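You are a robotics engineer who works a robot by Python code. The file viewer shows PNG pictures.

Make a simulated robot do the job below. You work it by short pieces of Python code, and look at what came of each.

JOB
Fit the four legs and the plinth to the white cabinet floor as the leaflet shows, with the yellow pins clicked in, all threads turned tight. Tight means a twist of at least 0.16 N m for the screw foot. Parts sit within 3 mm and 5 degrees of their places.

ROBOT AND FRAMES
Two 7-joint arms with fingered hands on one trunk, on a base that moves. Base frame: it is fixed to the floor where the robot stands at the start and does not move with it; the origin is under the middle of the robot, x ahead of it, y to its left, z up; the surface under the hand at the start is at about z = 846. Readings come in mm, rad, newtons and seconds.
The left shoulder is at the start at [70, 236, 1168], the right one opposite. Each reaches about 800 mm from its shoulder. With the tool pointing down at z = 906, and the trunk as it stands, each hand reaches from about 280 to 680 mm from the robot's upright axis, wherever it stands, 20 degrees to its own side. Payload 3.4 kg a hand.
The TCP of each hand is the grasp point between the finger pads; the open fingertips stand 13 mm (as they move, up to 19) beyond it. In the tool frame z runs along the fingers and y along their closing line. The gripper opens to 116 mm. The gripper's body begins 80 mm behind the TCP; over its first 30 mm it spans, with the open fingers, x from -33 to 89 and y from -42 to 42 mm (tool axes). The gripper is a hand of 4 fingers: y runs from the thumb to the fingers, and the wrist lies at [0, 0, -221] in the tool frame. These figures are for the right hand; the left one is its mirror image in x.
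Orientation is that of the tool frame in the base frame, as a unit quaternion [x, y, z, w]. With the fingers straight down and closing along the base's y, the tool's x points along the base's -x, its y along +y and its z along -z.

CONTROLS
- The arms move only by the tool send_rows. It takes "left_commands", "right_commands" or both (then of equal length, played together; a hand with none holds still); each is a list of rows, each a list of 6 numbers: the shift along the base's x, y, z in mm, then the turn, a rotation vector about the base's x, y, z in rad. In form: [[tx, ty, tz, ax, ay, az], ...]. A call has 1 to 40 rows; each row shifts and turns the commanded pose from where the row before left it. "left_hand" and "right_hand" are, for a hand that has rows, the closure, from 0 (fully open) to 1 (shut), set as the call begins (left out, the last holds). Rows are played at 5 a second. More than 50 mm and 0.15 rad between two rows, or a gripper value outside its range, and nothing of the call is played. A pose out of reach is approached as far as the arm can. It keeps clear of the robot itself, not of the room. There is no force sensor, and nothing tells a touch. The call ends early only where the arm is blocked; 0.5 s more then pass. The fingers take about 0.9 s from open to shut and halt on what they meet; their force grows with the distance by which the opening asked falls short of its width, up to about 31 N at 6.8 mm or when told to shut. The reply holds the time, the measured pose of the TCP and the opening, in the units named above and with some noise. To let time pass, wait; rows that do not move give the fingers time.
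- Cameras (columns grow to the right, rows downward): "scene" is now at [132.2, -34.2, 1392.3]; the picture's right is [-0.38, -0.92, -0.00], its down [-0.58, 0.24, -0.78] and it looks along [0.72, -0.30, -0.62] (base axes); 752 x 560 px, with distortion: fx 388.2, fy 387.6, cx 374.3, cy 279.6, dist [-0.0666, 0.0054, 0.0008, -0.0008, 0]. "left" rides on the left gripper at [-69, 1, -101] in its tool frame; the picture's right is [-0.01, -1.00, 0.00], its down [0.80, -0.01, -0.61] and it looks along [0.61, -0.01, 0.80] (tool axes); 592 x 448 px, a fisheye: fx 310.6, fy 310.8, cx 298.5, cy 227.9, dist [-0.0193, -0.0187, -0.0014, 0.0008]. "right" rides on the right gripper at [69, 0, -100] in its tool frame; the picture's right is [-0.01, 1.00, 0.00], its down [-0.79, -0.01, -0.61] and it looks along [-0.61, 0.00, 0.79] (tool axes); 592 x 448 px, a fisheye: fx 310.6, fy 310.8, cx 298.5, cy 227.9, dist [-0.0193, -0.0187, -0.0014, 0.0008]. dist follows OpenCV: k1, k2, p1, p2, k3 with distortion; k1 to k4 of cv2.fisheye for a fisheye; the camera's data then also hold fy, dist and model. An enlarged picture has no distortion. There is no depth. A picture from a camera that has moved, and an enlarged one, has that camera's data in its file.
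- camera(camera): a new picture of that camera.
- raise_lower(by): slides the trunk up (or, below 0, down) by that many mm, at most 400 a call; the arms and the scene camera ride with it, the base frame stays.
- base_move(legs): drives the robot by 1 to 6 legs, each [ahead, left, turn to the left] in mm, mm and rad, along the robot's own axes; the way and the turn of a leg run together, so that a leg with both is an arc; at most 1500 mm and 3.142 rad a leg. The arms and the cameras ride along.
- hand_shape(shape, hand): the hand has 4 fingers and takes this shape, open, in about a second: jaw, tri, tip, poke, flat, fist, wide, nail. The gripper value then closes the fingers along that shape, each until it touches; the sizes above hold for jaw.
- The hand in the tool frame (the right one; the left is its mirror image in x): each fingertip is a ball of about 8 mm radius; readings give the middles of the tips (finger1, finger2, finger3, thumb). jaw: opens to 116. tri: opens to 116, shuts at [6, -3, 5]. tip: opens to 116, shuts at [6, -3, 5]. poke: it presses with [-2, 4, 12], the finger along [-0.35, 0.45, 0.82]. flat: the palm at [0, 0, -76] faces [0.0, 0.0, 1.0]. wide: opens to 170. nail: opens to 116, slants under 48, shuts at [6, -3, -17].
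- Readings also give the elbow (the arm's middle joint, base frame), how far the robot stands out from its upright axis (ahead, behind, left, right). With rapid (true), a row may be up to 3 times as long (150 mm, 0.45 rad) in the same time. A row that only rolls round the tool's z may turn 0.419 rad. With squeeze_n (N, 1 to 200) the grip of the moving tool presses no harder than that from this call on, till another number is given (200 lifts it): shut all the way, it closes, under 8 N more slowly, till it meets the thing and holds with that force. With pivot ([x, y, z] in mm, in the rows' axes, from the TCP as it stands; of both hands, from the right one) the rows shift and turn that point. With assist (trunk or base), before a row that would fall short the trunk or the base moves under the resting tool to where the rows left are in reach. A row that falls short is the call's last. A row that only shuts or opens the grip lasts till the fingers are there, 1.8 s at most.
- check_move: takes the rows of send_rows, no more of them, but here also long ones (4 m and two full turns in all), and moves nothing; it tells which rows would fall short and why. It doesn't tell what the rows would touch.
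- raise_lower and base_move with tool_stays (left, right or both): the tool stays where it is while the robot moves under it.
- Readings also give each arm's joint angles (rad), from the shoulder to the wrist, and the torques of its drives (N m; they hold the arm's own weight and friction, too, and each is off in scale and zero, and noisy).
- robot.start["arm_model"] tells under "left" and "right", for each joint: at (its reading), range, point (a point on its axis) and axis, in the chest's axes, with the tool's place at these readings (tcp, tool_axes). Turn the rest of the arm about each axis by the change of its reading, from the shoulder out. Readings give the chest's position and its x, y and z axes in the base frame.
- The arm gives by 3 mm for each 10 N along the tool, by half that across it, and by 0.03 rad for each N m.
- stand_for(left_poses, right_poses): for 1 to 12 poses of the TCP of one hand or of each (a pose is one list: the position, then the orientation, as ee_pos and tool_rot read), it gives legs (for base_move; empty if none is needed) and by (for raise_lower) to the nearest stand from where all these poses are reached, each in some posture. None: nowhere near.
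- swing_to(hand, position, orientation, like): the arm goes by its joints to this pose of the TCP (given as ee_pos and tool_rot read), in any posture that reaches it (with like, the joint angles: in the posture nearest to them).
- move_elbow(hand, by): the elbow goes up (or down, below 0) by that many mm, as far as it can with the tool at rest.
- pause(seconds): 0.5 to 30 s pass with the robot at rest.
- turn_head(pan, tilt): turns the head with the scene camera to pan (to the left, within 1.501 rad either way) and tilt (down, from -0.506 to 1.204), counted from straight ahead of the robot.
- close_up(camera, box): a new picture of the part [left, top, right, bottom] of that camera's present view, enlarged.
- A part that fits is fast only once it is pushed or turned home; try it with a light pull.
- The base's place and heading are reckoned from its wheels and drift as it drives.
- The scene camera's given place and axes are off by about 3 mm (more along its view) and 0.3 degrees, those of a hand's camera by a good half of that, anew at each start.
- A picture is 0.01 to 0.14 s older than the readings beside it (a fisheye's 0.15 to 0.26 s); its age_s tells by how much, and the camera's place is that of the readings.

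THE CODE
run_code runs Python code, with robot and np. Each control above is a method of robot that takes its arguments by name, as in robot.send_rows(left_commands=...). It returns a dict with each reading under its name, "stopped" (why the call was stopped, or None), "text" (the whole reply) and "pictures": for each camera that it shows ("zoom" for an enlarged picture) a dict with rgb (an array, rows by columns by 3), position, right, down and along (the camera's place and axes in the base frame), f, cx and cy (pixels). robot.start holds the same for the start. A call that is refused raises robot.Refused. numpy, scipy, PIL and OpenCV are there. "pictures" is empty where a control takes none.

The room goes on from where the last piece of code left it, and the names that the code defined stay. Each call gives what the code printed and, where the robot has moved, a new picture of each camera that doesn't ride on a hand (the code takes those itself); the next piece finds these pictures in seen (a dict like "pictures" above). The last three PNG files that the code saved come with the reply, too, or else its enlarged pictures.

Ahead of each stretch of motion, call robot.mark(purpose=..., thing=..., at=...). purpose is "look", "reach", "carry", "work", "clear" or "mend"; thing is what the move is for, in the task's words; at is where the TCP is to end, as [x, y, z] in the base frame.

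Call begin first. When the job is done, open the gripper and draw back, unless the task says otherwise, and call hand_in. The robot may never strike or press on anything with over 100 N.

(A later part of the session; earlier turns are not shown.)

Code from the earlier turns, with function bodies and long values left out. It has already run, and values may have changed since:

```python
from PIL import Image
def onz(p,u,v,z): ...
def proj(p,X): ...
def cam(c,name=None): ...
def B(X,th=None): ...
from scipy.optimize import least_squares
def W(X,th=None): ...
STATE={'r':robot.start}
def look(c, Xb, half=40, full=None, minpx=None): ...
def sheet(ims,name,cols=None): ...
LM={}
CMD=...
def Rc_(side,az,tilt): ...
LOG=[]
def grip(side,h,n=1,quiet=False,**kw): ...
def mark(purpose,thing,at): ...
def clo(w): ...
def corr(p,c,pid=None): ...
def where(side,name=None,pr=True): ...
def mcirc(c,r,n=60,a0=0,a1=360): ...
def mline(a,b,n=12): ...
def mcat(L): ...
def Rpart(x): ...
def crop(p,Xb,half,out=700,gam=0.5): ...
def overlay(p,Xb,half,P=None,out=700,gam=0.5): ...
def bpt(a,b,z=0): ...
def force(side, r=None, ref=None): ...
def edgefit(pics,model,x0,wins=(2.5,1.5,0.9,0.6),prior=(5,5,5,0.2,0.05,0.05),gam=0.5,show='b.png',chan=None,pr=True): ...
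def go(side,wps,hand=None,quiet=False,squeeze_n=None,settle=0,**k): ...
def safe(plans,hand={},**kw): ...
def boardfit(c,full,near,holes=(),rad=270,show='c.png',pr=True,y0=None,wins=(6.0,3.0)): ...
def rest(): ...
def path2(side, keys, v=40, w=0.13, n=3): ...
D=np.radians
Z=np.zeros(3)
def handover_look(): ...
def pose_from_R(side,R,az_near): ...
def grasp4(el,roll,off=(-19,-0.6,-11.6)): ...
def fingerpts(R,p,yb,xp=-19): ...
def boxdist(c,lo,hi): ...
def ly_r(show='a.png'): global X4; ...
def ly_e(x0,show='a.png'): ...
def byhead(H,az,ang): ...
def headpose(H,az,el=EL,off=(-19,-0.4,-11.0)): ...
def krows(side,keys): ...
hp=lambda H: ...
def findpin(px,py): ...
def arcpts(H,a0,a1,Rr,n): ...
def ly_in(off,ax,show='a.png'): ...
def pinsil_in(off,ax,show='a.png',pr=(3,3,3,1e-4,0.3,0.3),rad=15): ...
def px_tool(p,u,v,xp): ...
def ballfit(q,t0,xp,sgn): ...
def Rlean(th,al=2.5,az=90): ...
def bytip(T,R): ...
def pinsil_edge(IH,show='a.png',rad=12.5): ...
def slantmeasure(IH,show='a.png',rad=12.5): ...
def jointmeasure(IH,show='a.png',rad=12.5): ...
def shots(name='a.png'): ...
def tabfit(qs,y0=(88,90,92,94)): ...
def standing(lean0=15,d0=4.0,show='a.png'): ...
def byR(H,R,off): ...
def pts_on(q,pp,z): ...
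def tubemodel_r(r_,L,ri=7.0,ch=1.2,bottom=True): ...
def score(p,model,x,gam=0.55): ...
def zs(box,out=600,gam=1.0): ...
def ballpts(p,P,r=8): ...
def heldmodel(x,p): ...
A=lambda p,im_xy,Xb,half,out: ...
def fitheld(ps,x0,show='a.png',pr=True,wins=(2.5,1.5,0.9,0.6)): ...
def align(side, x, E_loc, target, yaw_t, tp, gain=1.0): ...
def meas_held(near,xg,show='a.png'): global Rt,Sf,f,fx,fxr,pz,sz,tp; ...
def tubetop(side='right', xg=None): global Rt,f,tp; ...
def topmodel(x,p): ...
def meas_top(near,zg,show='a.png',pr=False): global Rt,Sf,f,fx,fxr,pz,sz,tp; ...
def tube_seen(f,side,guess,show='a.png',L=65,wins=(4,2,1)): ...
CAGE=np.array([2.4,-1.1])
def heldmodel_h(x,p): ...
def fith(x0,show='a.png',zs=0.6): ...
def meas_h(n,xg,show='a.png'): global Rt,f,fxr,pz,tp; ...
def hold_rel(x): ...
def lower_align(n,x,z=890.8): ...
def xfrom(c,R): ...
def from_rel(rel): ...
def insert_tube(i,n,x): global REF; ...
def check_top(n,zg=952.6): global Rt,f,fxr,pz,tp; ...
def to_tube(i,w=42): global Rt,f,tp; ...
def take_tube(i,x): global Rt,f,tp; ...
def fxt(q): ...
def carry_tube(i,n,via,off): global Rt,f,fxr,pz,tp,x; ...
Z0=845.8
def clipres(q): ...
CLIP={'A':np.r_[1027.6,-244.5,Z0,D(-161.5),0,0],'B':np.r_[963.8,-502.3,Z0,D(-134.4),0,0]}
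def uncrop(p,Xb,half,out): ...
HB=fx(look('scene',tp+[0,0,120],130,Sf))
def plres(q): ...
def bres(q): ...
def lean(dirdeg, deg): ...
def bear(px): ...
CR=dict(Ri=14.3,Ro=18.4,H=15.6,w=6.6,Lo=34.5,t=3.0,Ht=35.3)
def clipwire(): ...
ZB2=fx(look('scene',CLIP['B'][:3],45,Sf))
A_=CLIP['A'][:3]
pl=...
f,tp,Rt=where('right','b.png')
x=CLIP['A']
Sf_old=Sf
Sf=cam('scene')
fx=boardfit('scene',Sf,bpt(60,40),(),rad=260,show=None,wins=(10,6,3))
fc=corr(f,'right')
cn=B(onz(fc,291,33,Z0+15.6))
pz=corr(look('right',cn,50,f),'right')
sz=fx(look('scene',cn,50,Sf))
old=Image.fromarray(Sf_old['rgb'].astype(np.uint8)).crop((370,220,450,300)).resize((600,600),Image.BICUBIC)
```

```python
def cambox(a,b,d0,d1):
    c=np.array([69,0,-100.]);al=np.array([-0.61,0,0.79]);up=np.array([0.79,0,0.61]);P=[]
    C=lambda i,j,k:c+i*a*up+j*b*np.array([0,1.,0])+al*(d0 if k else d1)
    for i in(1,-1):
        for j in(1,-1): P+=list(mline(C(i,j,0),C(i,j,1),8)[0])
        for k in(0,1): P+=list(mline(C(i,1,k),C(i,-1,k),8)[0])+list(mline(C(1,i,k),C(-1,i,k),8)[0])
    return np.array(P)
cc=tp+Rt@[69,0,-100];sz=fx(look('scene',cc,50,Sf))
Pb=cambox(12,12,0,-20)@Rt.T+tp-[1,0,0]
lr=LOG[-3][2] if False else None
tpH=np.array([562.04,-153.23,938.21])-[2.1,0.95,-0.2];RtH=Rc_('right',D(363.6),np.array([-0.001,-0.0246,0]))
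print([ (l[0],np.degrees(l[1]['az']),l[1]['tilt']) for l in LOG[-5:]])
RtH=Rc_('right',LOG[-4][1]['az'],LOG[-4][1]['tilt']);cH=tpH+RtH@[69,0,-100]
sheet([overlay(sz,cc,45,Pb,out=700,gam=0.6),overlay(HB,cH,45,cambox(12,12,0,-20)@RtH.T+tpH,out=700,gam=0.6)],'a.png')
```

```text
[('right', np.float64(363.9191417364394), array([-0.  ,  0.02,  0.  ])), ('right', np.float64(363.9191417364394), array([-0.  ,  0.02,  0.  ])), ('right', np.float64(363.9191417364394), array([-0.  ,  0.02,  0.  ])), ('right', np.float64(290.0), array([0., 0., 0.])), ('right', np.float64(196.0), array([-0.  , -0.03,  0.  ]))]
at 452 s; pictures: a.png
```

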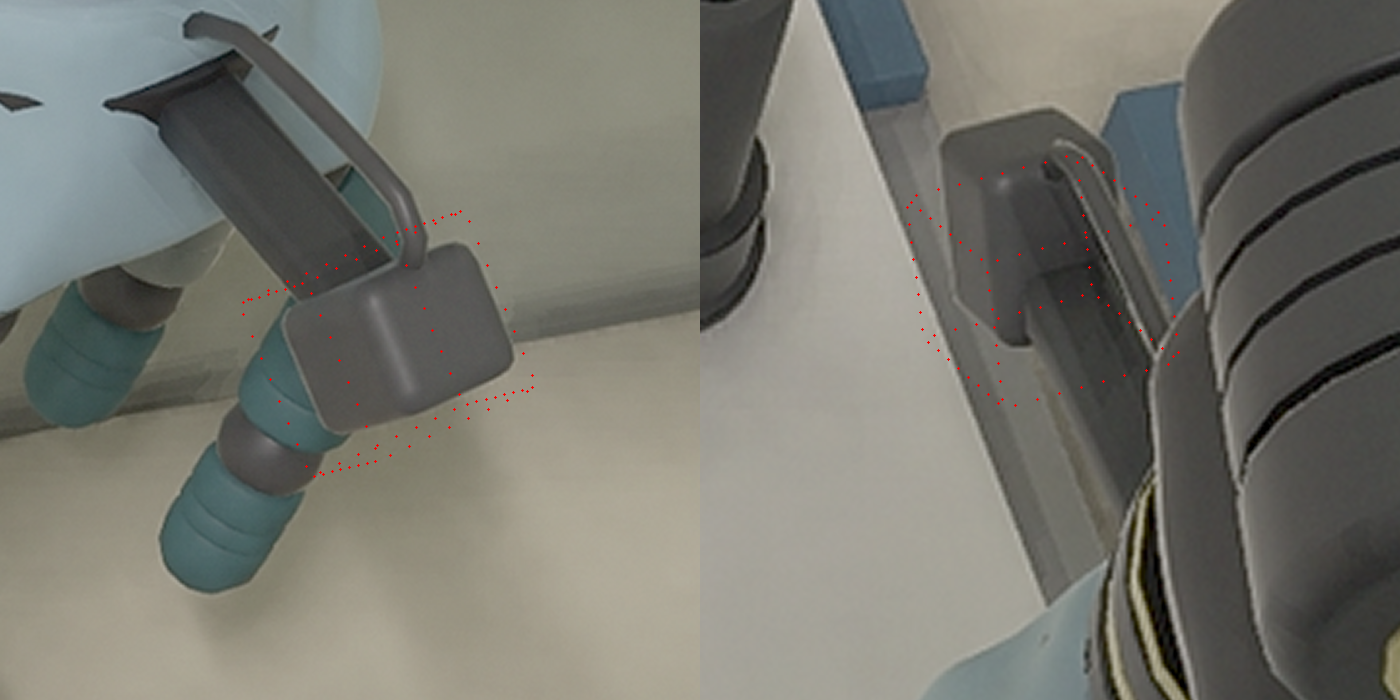

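```python
ORG=[1,-0.5,-0.5]
def clipmodel(x,p,tongue=True,ring=(25,335)):
    c=CR;xj=np.sqrt(c['Ro']**2-c['w']**2);L=[mcirc((0,0,c['H']),c['Ri'],60)]
    v=Rpart(x).T@(B(p['position'])-x[:3])
    # silhouette of the outer ring: top edge where the wall faces away, bottom edge where it faces the camera
    t=np.radians(np.arange(*ring,6.));n=np.stack([np.cos(t),np.sin(t),0*t],1);face=(v-n*c['Ro'])[:,:2].__mul__(n[:,:2]).sum(1)
    k=np.abs(face)>0.15*np.linalg.norm(v[:2])
    L.append(((n*c['Ro']+np.outer(np.where(face>0,0,c['H']),[0,0,1]))[k],np.stack([-np.sin(t),np.cos(t),0*t],1)[k]))
    for s in(1,-1):
        y=s*c['w'];z=0 if s*v[1]>c['w'] else c['H'];L.append(mline((xj+2,y,z),(c['Lo']-4,y,z),8))
        if tongue:
            xx=c['Lo'] if (v[0]>c['Lo'])!=(s*v[1]>c['w']) else c['Lo']-c['t'];L.append(mline((xx,y,c['H']+3),(xx,y,c['Ht']-1),8))
    if tongue: L.append(mline((c['Lo']-(c['t'] if v[0]>c['Lo'] else 0),-5,c['Ht']),(c['Lo']-(c['t'] if v[0]>c['Lo'] else 0),5,c['Ht']),6))
    if tongue and v[0]>c['Lo']+3: L.append(mline((c['Lo'],-5,0),(c['Lo'],5,0),6))
    return mcat(L)
def fitclip(ps,x0,prior=(5,5,0.3,0.2,1e-3,1e-3),wins=(3,1.5,0.8),show='a.png',model=clipmodel,chan=None):
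    x=edgefit(ps,model,x0,prior=prior,wins=wins,show=None,gam=0.6,chan=chan);c=x[:3]+Rpart(x)@[6,0,15]
    if show: sheet([overlay(p,c,42,model(x,p)[0]@Rpart(x).T+x[:3],out=750,gam=0.6) for p in ps],show)
    return x
x=fitclip([pz],np.r_[966.6,-267.2,Z0,D(-161),0,0],model=lambda x,p:clipmodel(x,p,False),show='c.png')
CLIP['A2']=x.copy()
azA=D(360)+x[3]
mark('reach','orange clip behind the plinth',[x[0],x[1],861])
cg=lambda az:Rc_('right',az,Z)@[CAGE[0],CAGE[1],0]
g=x[:3]-cg(azA)+(CMD['right']['p']-tp)*[0.5,0.5,0];g[2]=888;print(g)
pl=path2('right',[(np.r_[g[:2]+[8,3],897],azA,lean(15,2)),(g,azA,lean(15,2))],v=16,w=0.1)
safe({'right':pl});rest();f,tp,Rt=where('right','b.png')
pz=corr(look('right',x[:3]+Rpart(x)@[6,0,15],45,f),'right');x=fitclip([pz],x)
print('ring in tool',Rt.T@(x[:3]+[0,0,9]-tp))
```

```text
pose [ 964.97 -267.    845.5 ] yaw -165.18 tilt 0.00 0.00 deg med [0.31]
[ 965.77 -265.42  888.  ]
right t 454.6 cmd [ 965.77 -265.42  888.  ] az194.8 err [ 1.74 -1.58 -0.9 ] rot(mrad) [ 1.47 -4.06 -2.98] w 34.7 
   q [ 1.13  1.16 -1.72  1.33 -1.61  1.03  1.96] tq [ 9.27  4.01  4.86 -0.14 -0.13  0.11  0.03] elbow [ 752.86 -398.88 1275.7 ]
right camTCP [ 967.43 -264.69  888.59] err [1.66 0.73 0.59] rot [ 0.08 -3.67 -0.82]
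pose [ 963.35 -267.92  844.88] yaw -169.66 tilt -0.00 0.01 deg med [0.4]
ring in tool [ 3.68 -2.05 34.84]
at 455 s; pictures: scene, c.png, b.png, a.png
```

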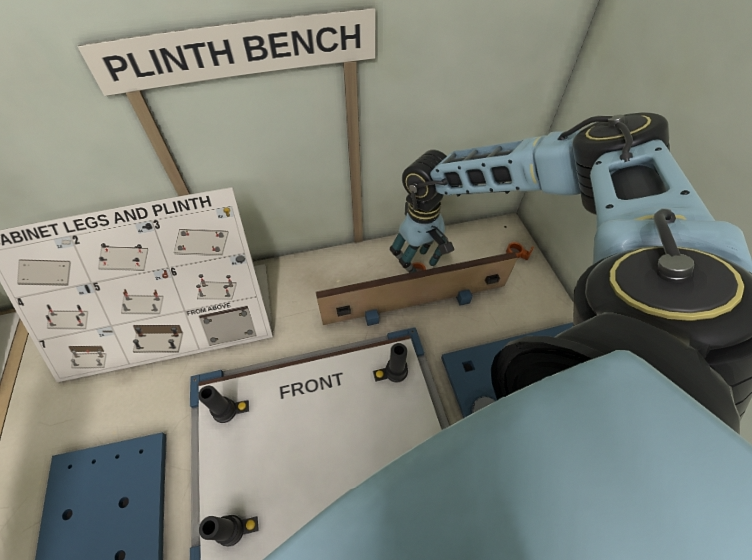

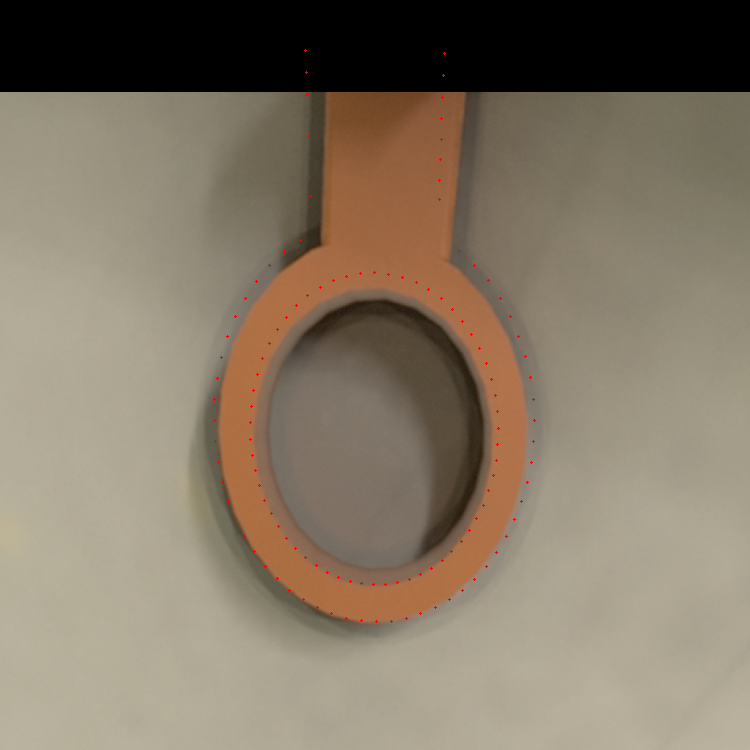

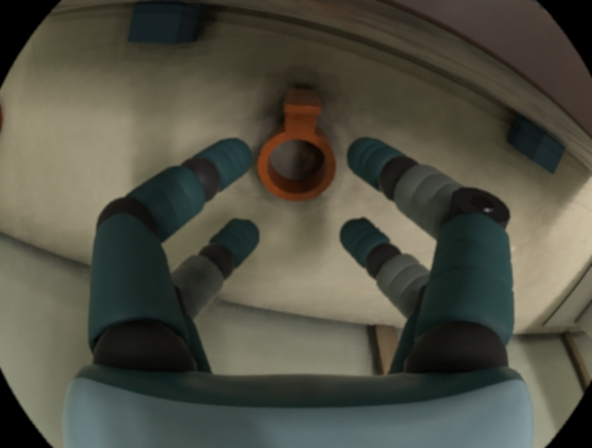

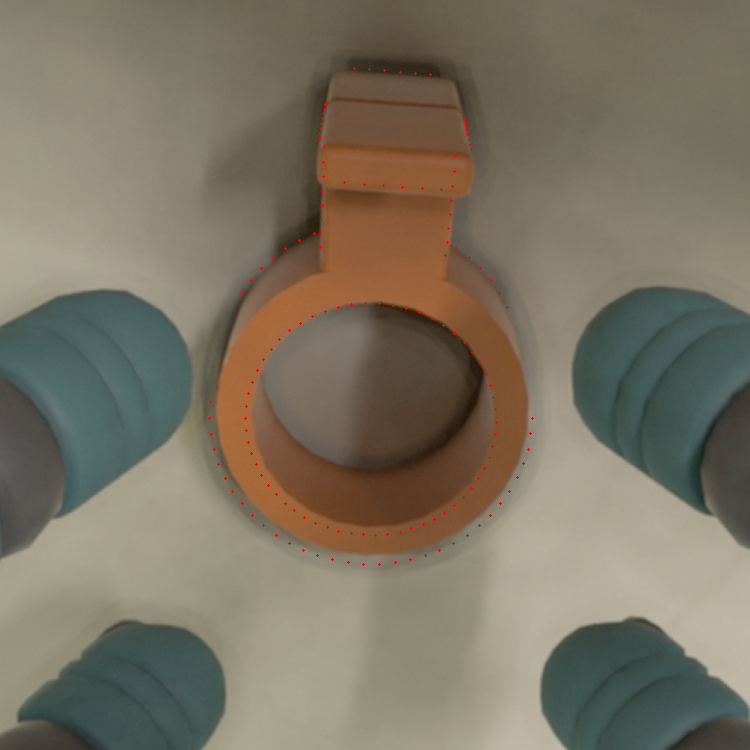

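```python
xA=x.copy();cA=xA[:3]+Rpart(xA)@[6,0,15];_,fP=crop(pz,cA,42,750)
Sf=cam('scene');fx=boardfit('scene',Sf,bpt(60,40),(),rad=260,show=None,wins=(10,6,3));sz=fx(look('scene',cA,50,Sf))
def circres(ff,xx,r_,z,pp):
    C=ff(mcirc((0,0,z),r_,1440)[0]+xx[:3]);e=[]
    for p_ in pp:
        j=np.linalg.norm(C-p_,axis=1).argmin();tn=C[(j+1)%1440]-C[j-1];nn=np.array([tn[1],-tn[0]])/np.linalg.norm(tn);e.append((C[j]-p_)@nn)
    return e
def cres(q,z0):
    Ri,Ro,H,w,Lo,t,Ht=q[3:];xj=np.sqrt(Ro**2-w**2);xx=np.r_[q[:2],z0,q[2],0,0];R=Rpart(xx)
    pts=[((Lo,w,Ht),(318,146)),((Lo,-w,Ht),(473,151)),((Lo-t,-w,Ht),(471,196)),((Lo-t,w,Ht),(318,188)),((Lo,w,H),(329,98)),((Lo,-w,H),(463,107)),((Lo,w,0),(333,71)),((Lo,-w,0),(456,75)),((xj,w,H),(323,270)),((xj,-w,H),(448,278))]
    e=list((fP(np.array([a for a,b in pts])@R.T+xx[:3])-np.array([b for a,b in pts])).ravel())
    for r_,z,pp in [(Ro,H,[(217,410),(528,415),(372,554)]),(Ri,H,[(253,405),(492,410),(375,302),(372,526)]),(Ri,0,[(368,469),(275,418),(470,420)])]: e+=circres(fP,xx,r_,z,pp)
    return np.array(e)
ims=[]
for z0 in (845.8,843,840):
    s=least_squares(lambda q:cres(q,z0),[964,-267,D(-168),14,18,15.5,6.6,34.5,3,35]);print(z0,s.x[:2],np.degrees(s.x[2]),s.x[3:],np.round(np.std(s.fun),2))
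    c=np.r_[s.x[:2],z0+s.x[5]];ims.append(overlay(sz,cA,35,mcat([mcirc(c,s.x[3],50),mcirc(c,s.x[4],50)])[0]-[0,0,0],out=600,gam=0.6))
sheet(ims,'a.png')
```

```text
scene board seen off by [-0.08 -1.82 -0.31] mrad [-2.81  0.14  0.54] n(u,v) 121 156 of 277 med mm 0.01 
845.8 [ 962.58 -267.8 ] -169.45263936670187 [13.75 17.86 14.44  6.63 33.69  3.58 33.64] 1.59
843 [ 963.69 -267.54] -169.45263948771043 [14.02 18.21 14.72  6.76 34.35  3.65 34.3 ] 1.59
840 [ 964.88 -267.25] -169.45263944805689 [14.3  18.58 15.02  6.89 35.05  3.72 35.01] 1.59
at 455 s; pictures: a.png
```

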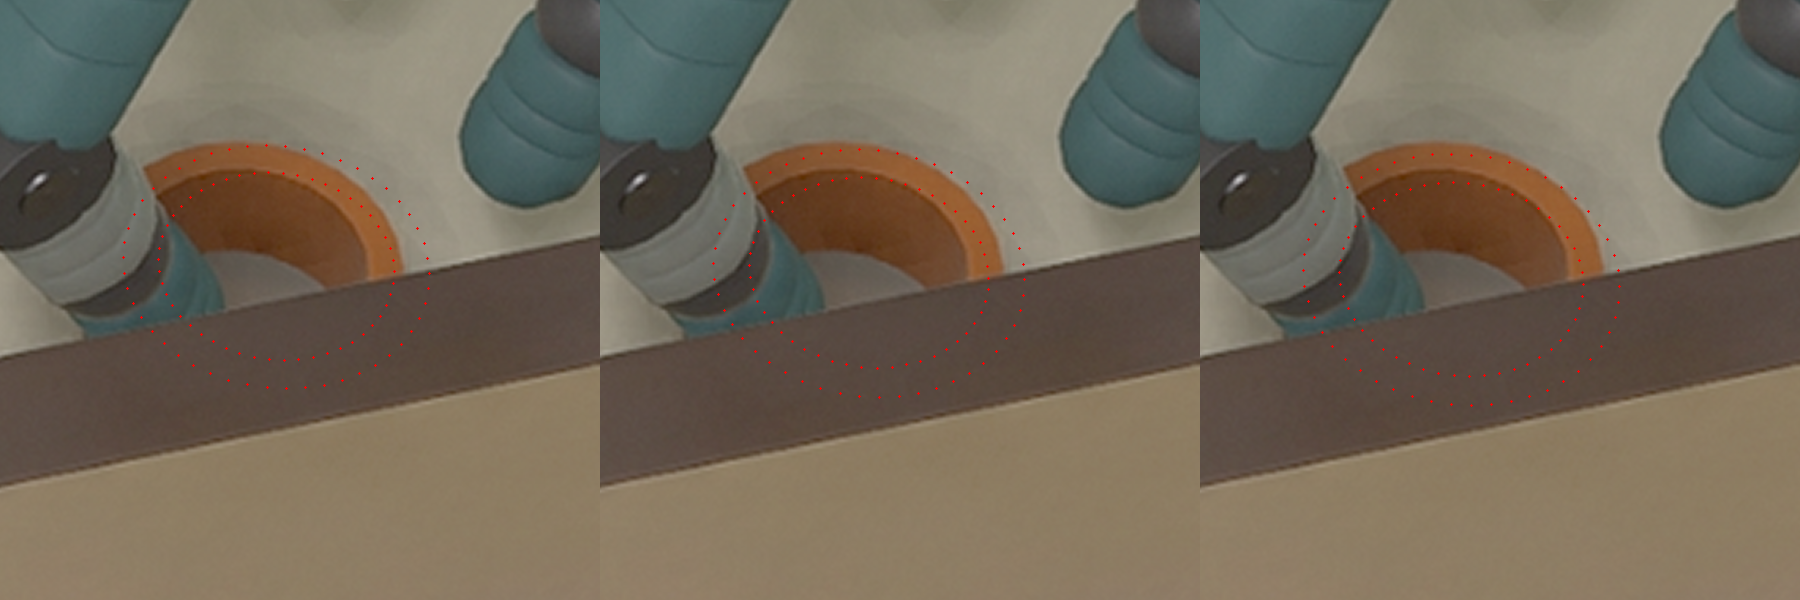

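```python
CR=dict(Ri=14.1,Ro=18.3,H=14.9,w=6.8,Lo=34.5,t=3.6,Ht=34.6)
x=fitclip([pz],np.r_[963.9,-267.5,842.5,D(-169.4),0,0],prior=(5,5,3,0.2,1e-3,1e-3),wins=(1.5,0.8,0.5),show='c.png')
def ring_cmd(x,az,tilt,h=9.3):
    # command that puts the middle of the four tips on the ring's axis, h above its base
    R=Rc_('right',az,tilt);return x[:3]+[0,0,h]-R@[CAGE[0],CAGE[1],5.0]+(CMD['right']['p']-tp)
azA=D(360)+x[3]+D(0.5);g=ring_cmd(x,azA,lean(15,1.5),10.0);print(g)
REF=STATE['r']
r=go('right',[np.r_[g[:2],875],g],az=azA,tilt=lean(15,1.5),v=12,blend=5,azspan=(0,0.6));rest();print(force('right',None,REF))
f,tp,Rt=where('right','b.png')
pz=corr(look('right',x[:3]+Rpart(x)@[6,0,15],45,f),'right');x=fitclip([pz],x,prior=(5,5,3,0.2,1e-3,1e-3),wins=(2.5,1.5,0.8,0.5))
print('ring in tool',Rt.T@(x[:3]+[0,0,9.3]-tp),STATE['r']['right_fingertips'])
```

```text
pose [ 964.16 -267.6   842.07] yaw -169.53 tilt -0.00 0.00 deg med [0.05]
[ 964.77 -266.76  856.42]
right t 456.4 cmd [ 964.77 -266.76  856.42] az191.0 err [ 0.61  0.3  -0.52] rot(mrad) [-3.62 -1.46  1.03] w 34.7 
   q [ 1.07  1.1  -1.72  1.25 -1.6   0.95  2.01] tq [ 8.56  5.09  4.27 -0.38 -0.13 -0.03  0.04] elbow [ 755.82 -386.68 1262.4 ]
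[0.04 0.36 0.28]
right camTCP [ 965.89 -266.51  856.55] err [1.12 0.25 0.13] rot [-2.25 -3.63  1.28]
pose [ 964.99 -268.48  841.95] yaw -169.73 tilt 0.00 0.00 deg med [0.05]
ring in tool [ 1.14 -1.74  5.34] [[19.2, 25.2, 4.9], [-19.2, 25.2, 4.2], [-19.4, -24.9, 5.2], [19.1, -24.9, 5.2]]
at 457 s; pictures: scene, c.png, b.png, a.png
```

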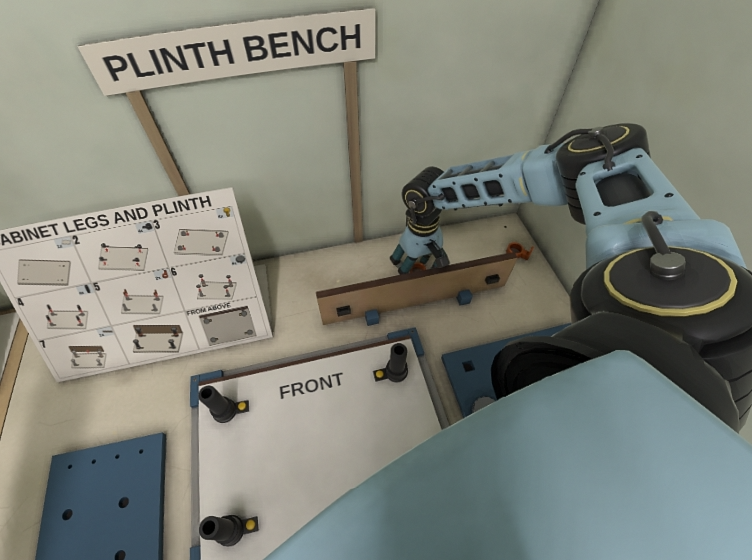

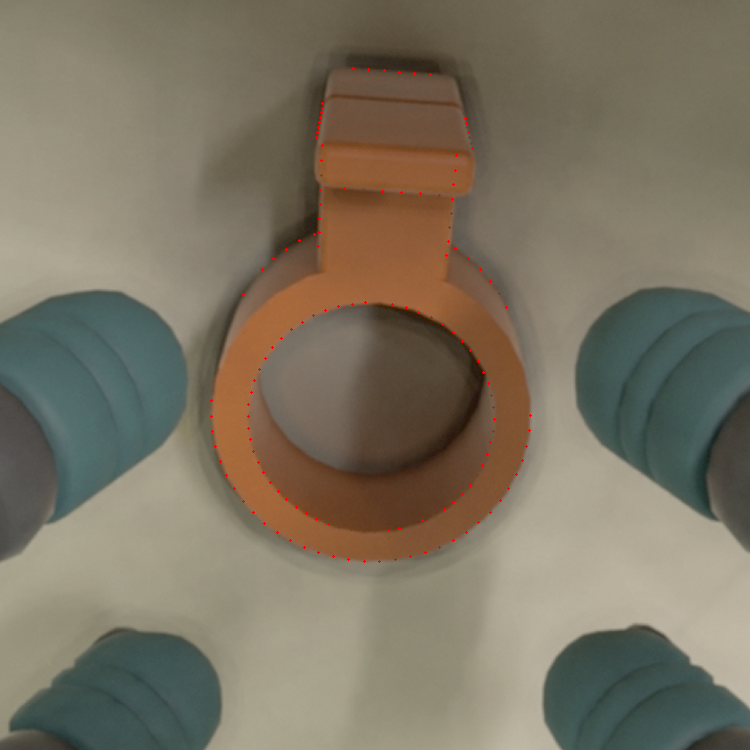

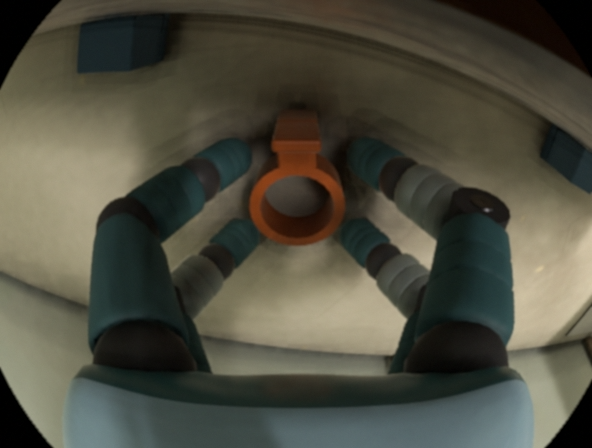

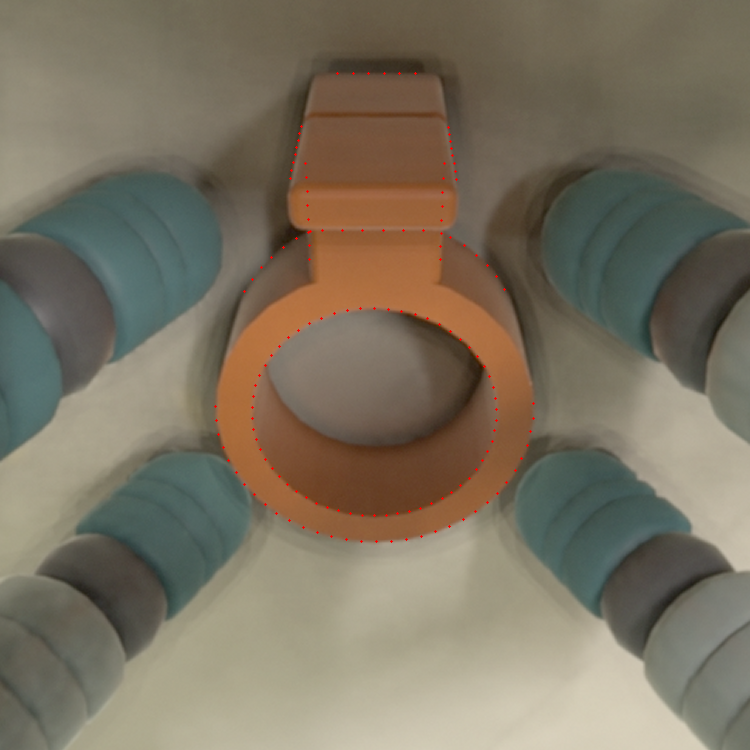

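```python
r=grip('right',1.0,6,squeeze_n=6);print(r['right_fingertips'],force('right',None,REF))
f,tp,Rt=where('right','b.png')
pz=corr(look('right',x[:3]+Rpart(x)@[6,0,15],45,f),'right');x=fitclip([pz],x,prior=(5,5,1,0.2,0.03,0.03),wins=(2.5,1.5,0.8,0.5))
print('ring in tool',Rt.T@(x[:3]+[0,0,9.3]-tp))
```

```text
right t 458.8 cmd [ 964.77 -266.76  856.42] az191.0 err [ 0.53  0.24 -0.52] rot(mrad) [-1.78 -0.66  1.01] w 15.4 
   q [ 1.07  1.1  -1.72  1.25 -1.6   0.95  2.01] tq [ 8.94  4.65  4.47 -0.57 -0.1   0.04  0.  ] elbow [ 755.82 -386.68 1262.4 ]
[[18.3, 14.3, 3.9], [-18.7, 14.6, 4.0], [-18.7, -12.6, 4.7], [19.9, -13.9, 4.1]] [-0.05  0.34  0.5 ]
right camTCP [ 965.87 -266.64  856.54] err [1.1  0.12 0.12] rot [-2.22 -3.67  1.29]
pose [ 963.71 -267.74  842.65] yaw -171.29 tilt -0.18 0.45 deg med [0.05]
ring in tool [ 2.23 -0.64  4.65]
at 459 s; pictures: scene, b.png, a.png
```

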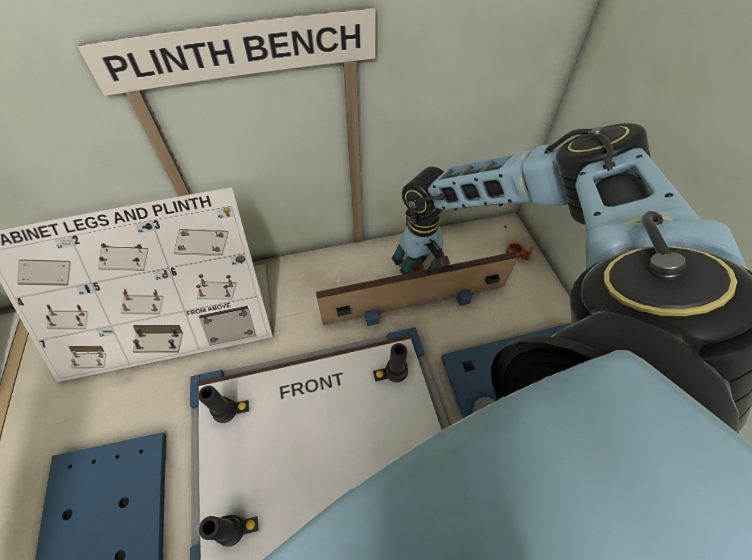

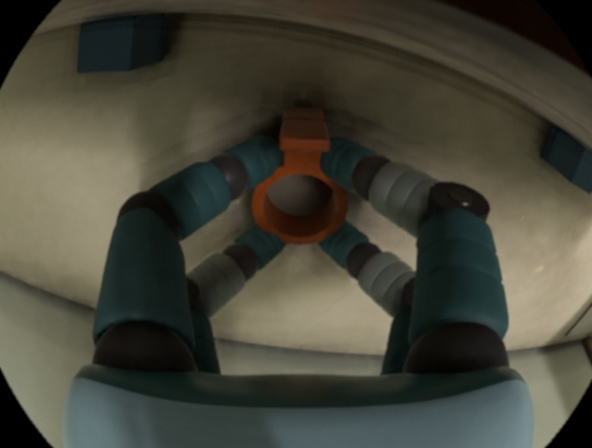

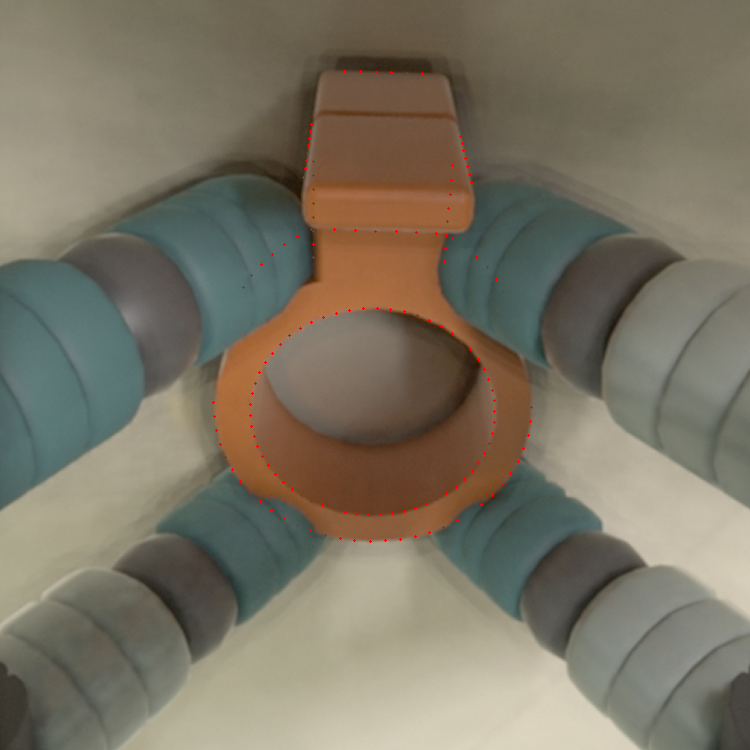

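```python
Sf=cam('scene');fx=boardfit('scene',Sf,bpt(60,40),(),rad=260,show=None,wins=(10,6,3));TT={};ims=[]
def tubetops(names,show='c.png'):
    ims=[]
    for n in names:
        c=np.r_[LM[n][:2],952.7];p=fx(look('scene',c+[0,0,-30],50,Sf))
        xx=edgefit([p],tubemodel_r(13.7,65,8.3,bottom=True),[*c,0,0,0],prior=(3,3,0.2,1e-4,0.03,0.03),wins=(2.5,1.2,0.7),show=None,gam=0.45);TT[n]=xx;print(n,xx[:2]-LM[n][:2])
        ims.append(overlay(p,c+[0,0,-35],50,tubemodel_r(13.7,65,8.3)(xx,p)[0]@Rpart(xx).T+xx[:3],out=500,gam=0.45))
    sheet(ims,show)
tubetops(['farL','farR','nearL'])
relc=(Rt.T@(x[:3]-tp),Rt.T@Rpart(x))
c=CMD['right']['p'];tg=np.r_[TT['farL'][:2]+[0.5,0.3],978];mark('carry','orange clip',[*tg[:2],903])
pl=path2('right',[(c+[1,0,25],D(191),lean(15,1.5)),(c+[3,3,105],D(191),lean(15,1.5)),(np.array([930,-200,1005.]),D(222),Z),(np.array([790,80,1005.]),D(345),lean(182,1)),(tg+[0,0,14],D(362),lean(186,1.5)),(tg,D(362),lean(186,1.5))],v=35,w=0.147)
print(len(pl[0]));safe({'right':pl});rest();f,tp,Rt=where('right','b.png');print(STATE['r']['right_fingertips'])
fxr=boardfit('right',f,LM['farL'],(),rad=270,show=None,wins=(8,4,2.5))
x0=xfrom(tp+Rt@relc[0]-fxr.y[:3],Rt@relc[1]);pz=fxr(look('right',x0[:3]+[6,0,5],48,f))
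Sf=cam('scene');fx=boardfit('scene',Sf,bpt(60,40),(),rad=260,show=None,wins=(10,6,3));sz=fx(look('scene',x0[:3],50,Sf))
sheet([overlay(p,x0[:3]+[6,0,5],48,np.r_[clipwire()[0]@Rpart(x0).T+x0[:3],mcirc(TT['farL'][:3],13.7,40)[0]],out=800,gam=0.6) for p in (pz,sz)],'a.png')
```

```text
scene board seen off by [-0.25 -1.82 -0.35] mrad [-2.75  0.21  0.44] n(u,v) 121 157 of 278 med mm 0.01 
pose [748.7  157.34 952.76] yaw -0.00 tilt -0.70 0.58 deg med [0.14]
farL [1.36 0.29]
pose [ 746.93 -152.99  952.74] yaw -0.00 tilt -0.51 -0.10 deg med [0.1]
farR [ 0.95 -0.03]
pose [562.41 158.83 952.75] yaw 0.00 tilt -0.67 0.31 deg med [0.23]
nearL [0.07 0.97]
35
right t 467.2 cmd [749.2  157.64 978.  ] az362.0 err [ 0.54 -0.09  1.9 ] rot(mrad) [ 1.95  6.48 -2.08] w 15.7 
   q [ 1.36  0.19 -1.75  1.52 -1.8   1.35  0.23] tq [11.47  0.07  5.56  0.59 -0.21 -0.1   0.02] elbow [ 791.36 -135.09 1275.8 ]
right camTCP [749.53 158.77 978.46] err [0.33 1.14 0.46] rot [ 3.03  3.73 -3.86]
[[19.0, 12.9, 3.2], [-18.7, 14.6, 4.0], [-18.7, -12.6, 4.7], [19.9, -13.9, 4.1]]
right board seen off by [ 2.38  0.25 -1.79] mrad [-4.73 -1.18  0.51] n(u,v) 131 75 of 209 med mm 0.03 
scene board seen off by [-0.29 -1.86 -0.32] mrad [-2.56  0.19 -0.07] n(u,v) 110 161 of 271 med mm 0.01
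at 468 s; pictures: scene, c.png, b.png, a.png
```

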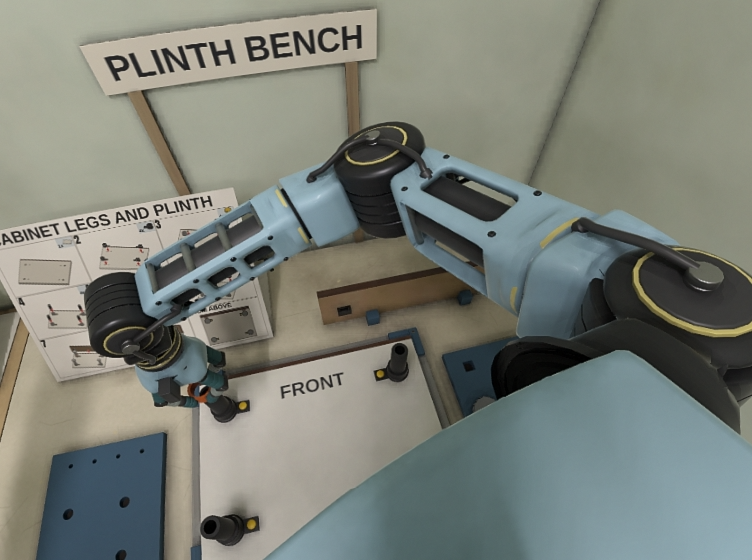

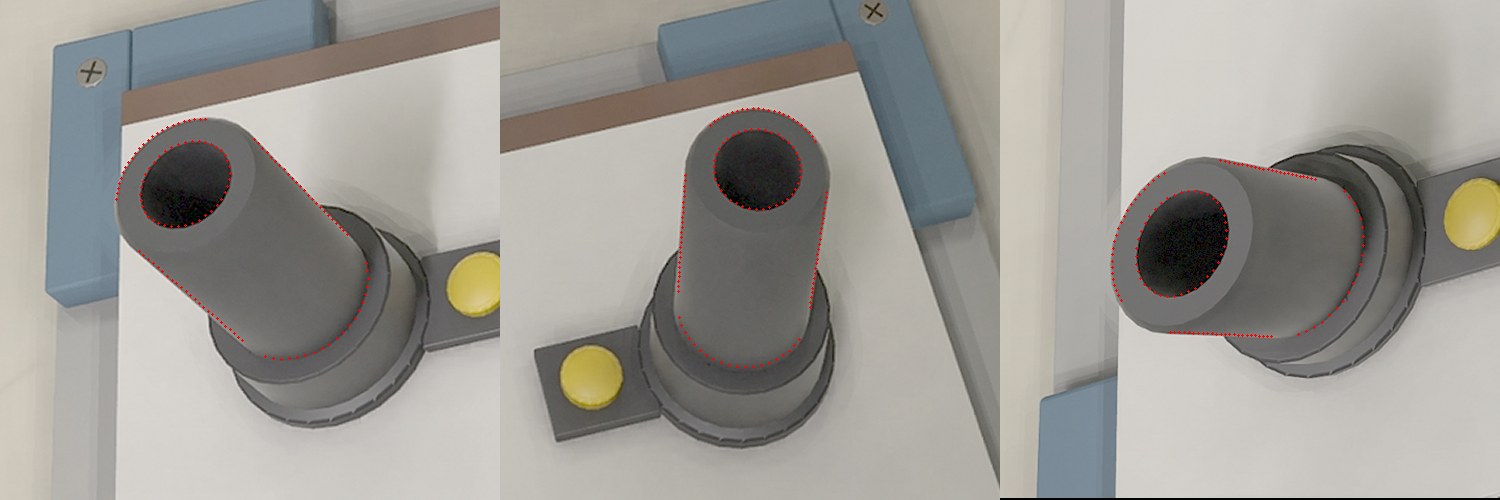

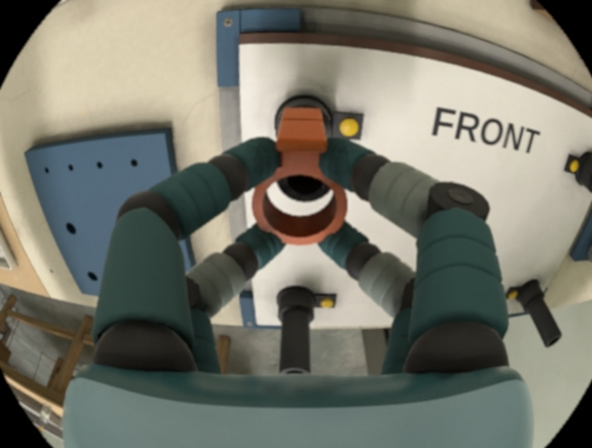

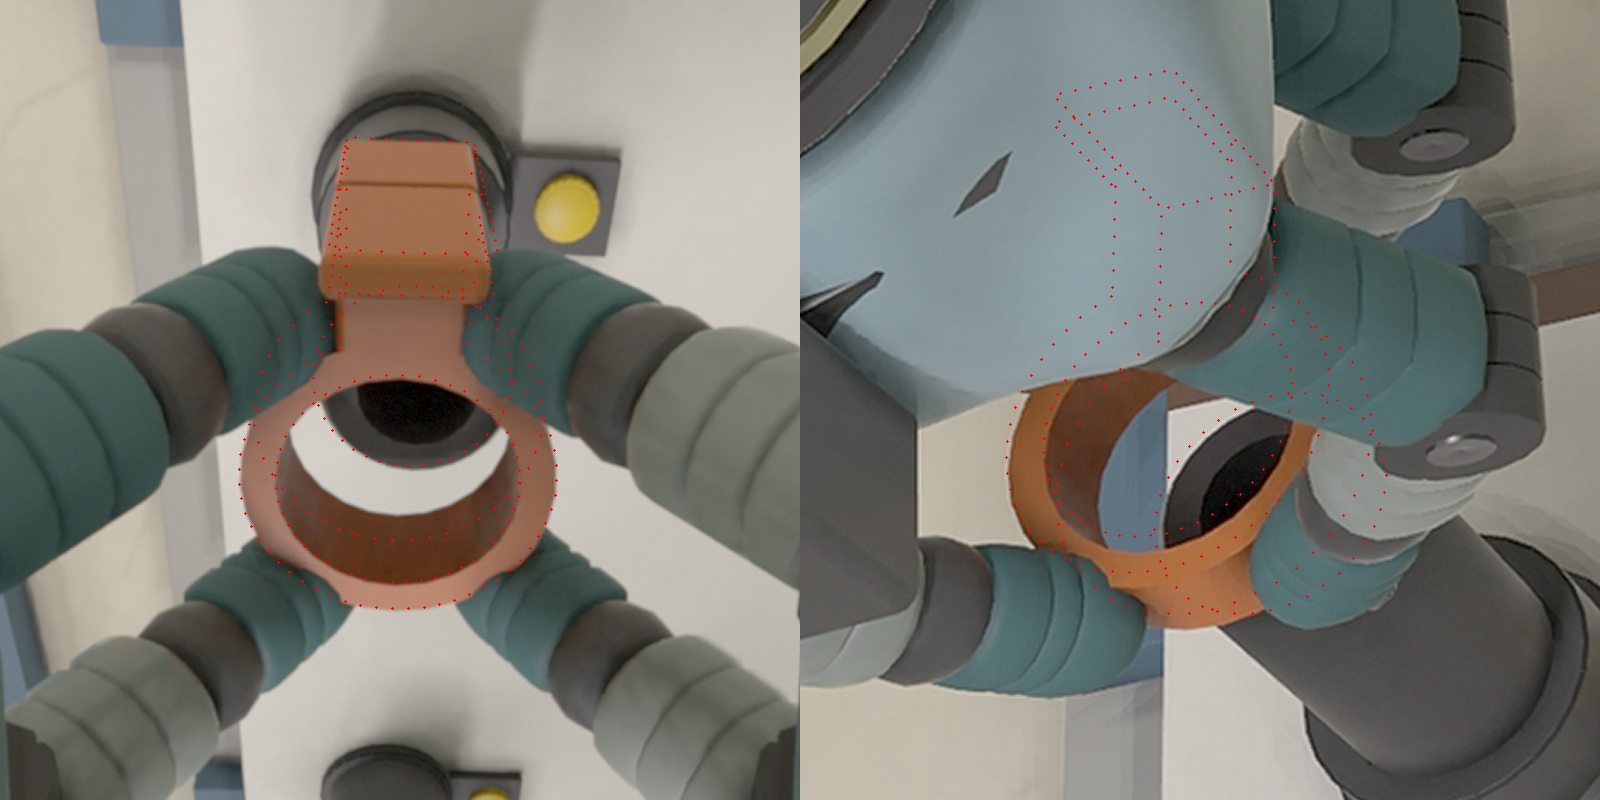

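```python
def heldclip(x,p):
    c=CR;v=Rpart(x).T@(B(p['position'])-x[:3]);az=np.degrees(np.arctan2(v[1],v[0]));H=c['H']
    if v[2]<300:
        L=[mcirc((0,0,H),c['Ri'],60),mcirc((0,0,0),c['Ri'],24,az+125,az+235)]+[mcirc((0,0,H),c['Ro'],10,az+a,az+b) for a,b in[(80,118),(165,195),(242,280)]]
        if v[0]>40:
            L+=[mline((c['Lo']-c['t']+0.3,-5,c['Ht']-0.3),(c['Lo']-c['t']+0.3,5,c['Ht']-0.3),12),mline((c['Lo']-0.2,-5,0.2),(c['Lo']-0.2,5,0.2),12)]+[mline((c['Lo']-0.3,s*c['w'],2),(c['Lo']-0.3,s*c['w'],c['Ht']-4),14) for s in(1,-1)]
        else:
            L+=[mline((c['Lo']-0.3,-5,c['Ht']-0.3),(c['Lo']-0.3,5,c['Ht']-0.3),12)]+[mline((c['Lo']-c['t']+0.3,s*c['w'],H+3),(c['Lo']-c['t']+0.3,s*c['w'],c['Ht']-2),14) for s in(1,-1)]
    else: L=[mcirc((0,0,z),c[r_],int((b-a)/5),a,b) for r_,z,a,b in [(r_,H if top else 0,a,b) for r_,top,a,b in SCARC]]
    return mcat(L)
SCARC=[('Ri',1,80,260),('Ro',1,70,130),('Ri',0,60,125),('Ro',0,170,215)]
x=fitclip([pz,sz],x0,prior=(5,5,3,0.2,0.1,0.1),wins=(2,1.2,0.7,0.5),model=heldclip,show=None)
def toparc(xx,p):
    if B(p['position'])[2]>1300: return mcat([mcirc((0,0,0),8.3,20,*TARC),mcirc((0,0,-0.1),13.0,20,*TARC)])
    v=B(p['position'])-xx[:3];az=np.degrees(np.arctan2(v[1],v[0]));return mcat([mcirc((0,0,0),8.3,24,az+100,az+260),mcirc((0,0,-0.1),13.0,24,az+110,az+250)])
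TARC=(40,140)
xt=edgefit([pz,sz],toparc,np.r_[TT['farL'][:3],0,0,0],prior=(3,3,2,1e-4,1e-4,1e-4),wins=(2,1.2,0.7),show=None,gam=0.5)
sheet([overlay(p,x[:3]+[6,0,5],42,np.r_[heldclip(x,p)[0]@Rpart(x).T+x[:3],toparc(xt,p)[0]+xt[:3]],out=800,gam=0.6) for p in (pz,sz)],'a.png')
```

```text
pose [748.31 159.19 965.05] yaw -0.46 tilt -1.03 -0.31 deg med [0.08, 0.08]
pose [748.14 156.69 954.23] yaw 0.00 tilt -0.00 -0.00 deg med [0.11, 0.14]
at 468 s; pictures: a.png
```

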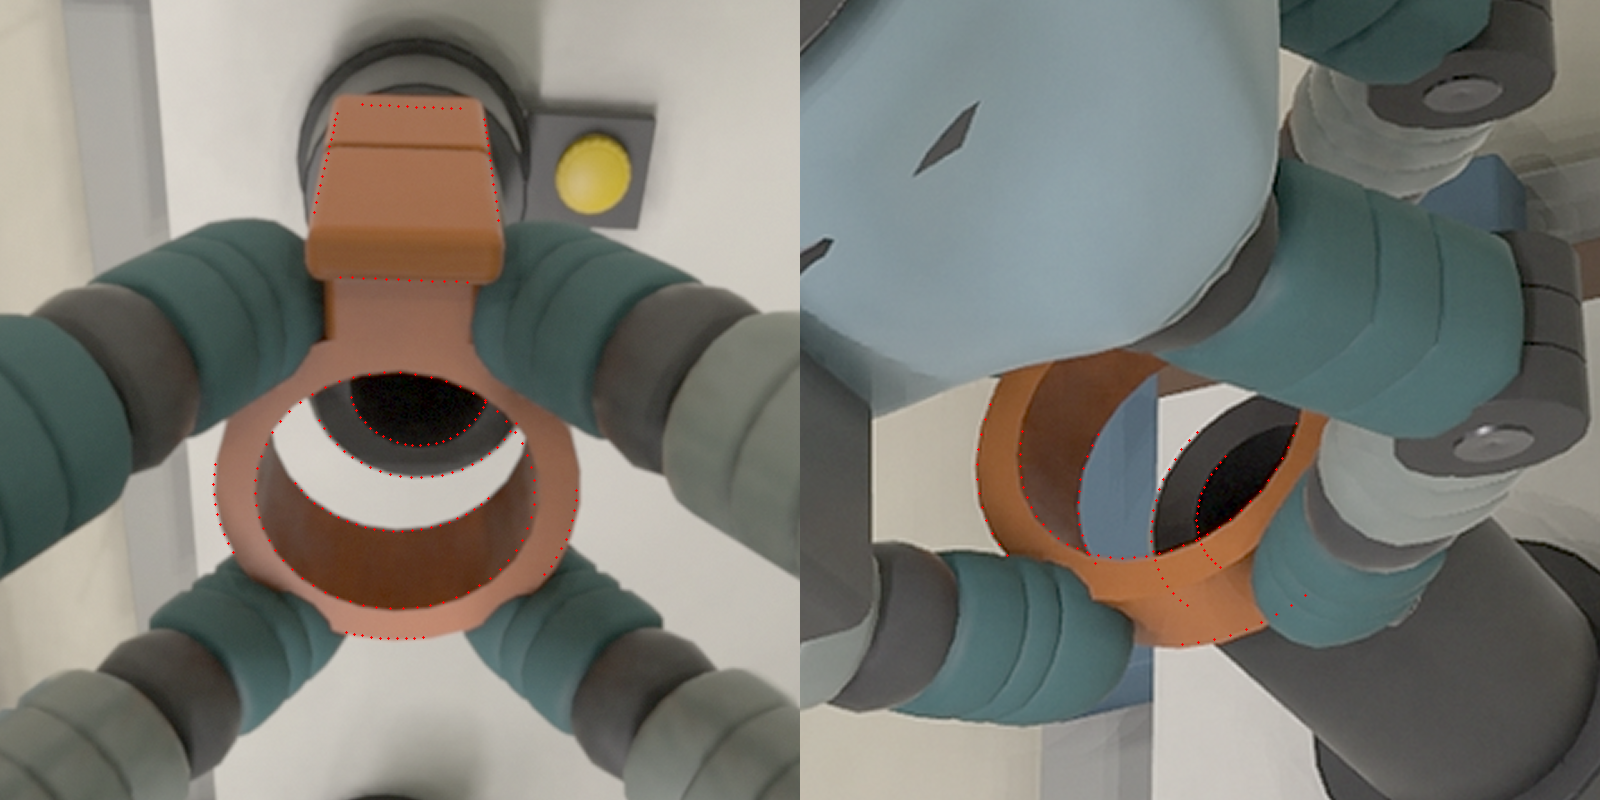

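```python
def meas_clip(n,rel,xt,scene=True,show='a.png',sb=bpt(60,40),srad=260):
    global f,tp,Rt,fxr,pz,Sf,fx,sz
    rest();f,tp,Rt=where('right');fxr=boardfit('right',f,LM[n],(),rad=270,show=None,wins=(8,4,2.5))
    pz=fxr(look('right',tp+[6,0,-8],48,f));x0=from_rel(rel);ps=[pz]
    if scene:
        Sf=cam('scene');fx=boardfit('scene',Sf,sb,(),rad=srad,show=None,wins=(10,6,3));sz=fx(look('scene',x0[:3],50,Sf));ps.append(sz)
    x=fitclip(ps,x0,prior=(5,5,3 if scene else 0.5,0.2,0.05,0.05),wins=(2,1.2,0.7,0.5),model=heldclip,show=None)
    xt=edgefit(ps,toparc,xt,prior=(3,3,2 if scene else 0.2,1e-4,1e-4,1e-4),wins=(2,1.2,0.7),show=None,gam=0.5)
    sheet([overlay(p,x[:3]+[6,0,5],42,np.r_[heldclip(x,p)[0]@Rpart(x).T+x[:3],toparc(xt,p)[0]+xt[:3]],out=800,gam=0.6) for p in ps],show)
    print('clip-tube',x[:3]-xt[:3]);return x,xt
CR['Lo']=34.9;CR['t']=3.9
rel=hold_rel(x);pn,az,tl=align('right',x,[0,0,0],xt[:3]+[0,0,2.8],D(-0.25),tp);print(pn,np.degrees(az),np.degrees(tl))
go('right',[pn],az=az,tilt=tl,v=6,w=0.04,n=3)
x,xt=meas_clip('farL',rel,xt)
```

```text
[749.1  154.89 969.96] 362.1937914635044 [ 1.19 -1.18  0.  ]
right t 468.9 cmd [749.1  154.89 969.96] az362.2 err [-0.93 -0.11  1.34] rot(mrad) [ 0.88  6.9  -1.  ] w 15.7 
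   q [ 1.34  0.21 -1.76  1.53 -1.81  1.32  0.22] tq [12.35  0.03  5.63  0.87 -0.19  0.    0.02] elbow [ 790.26 -143.58 1267.  ]
right camTCP [748.96 154.25 970.73] err [-0.14 -0.65  0.77] rot [-0.32  6.77  0.45]
right board seen off by [ 2.23 -0.81 -1.32] mrad [-4.73 -1.63  3.8 ] n(u,v) 123 75 of 199 med mm 0.03 
scene board seen off by [-0.2  -1.94 -0.34] mrad [-2.47  0.46 -0.08] n(u,v) 106 159 of 265 med mm 0.01 
pose [747.7  155.9  957.17] yaw 0.44 tilt 0.27 -0.18 deg med [0.09, 0.11]
pose [748.2  156.64 954.43] yaw 0.00 tilt -0.00 -0.00 deg med [0.12, 0.16]
clip-tube [-0.5  -0.74  2.74]
at 469 s; pictures: scene, a.png
```

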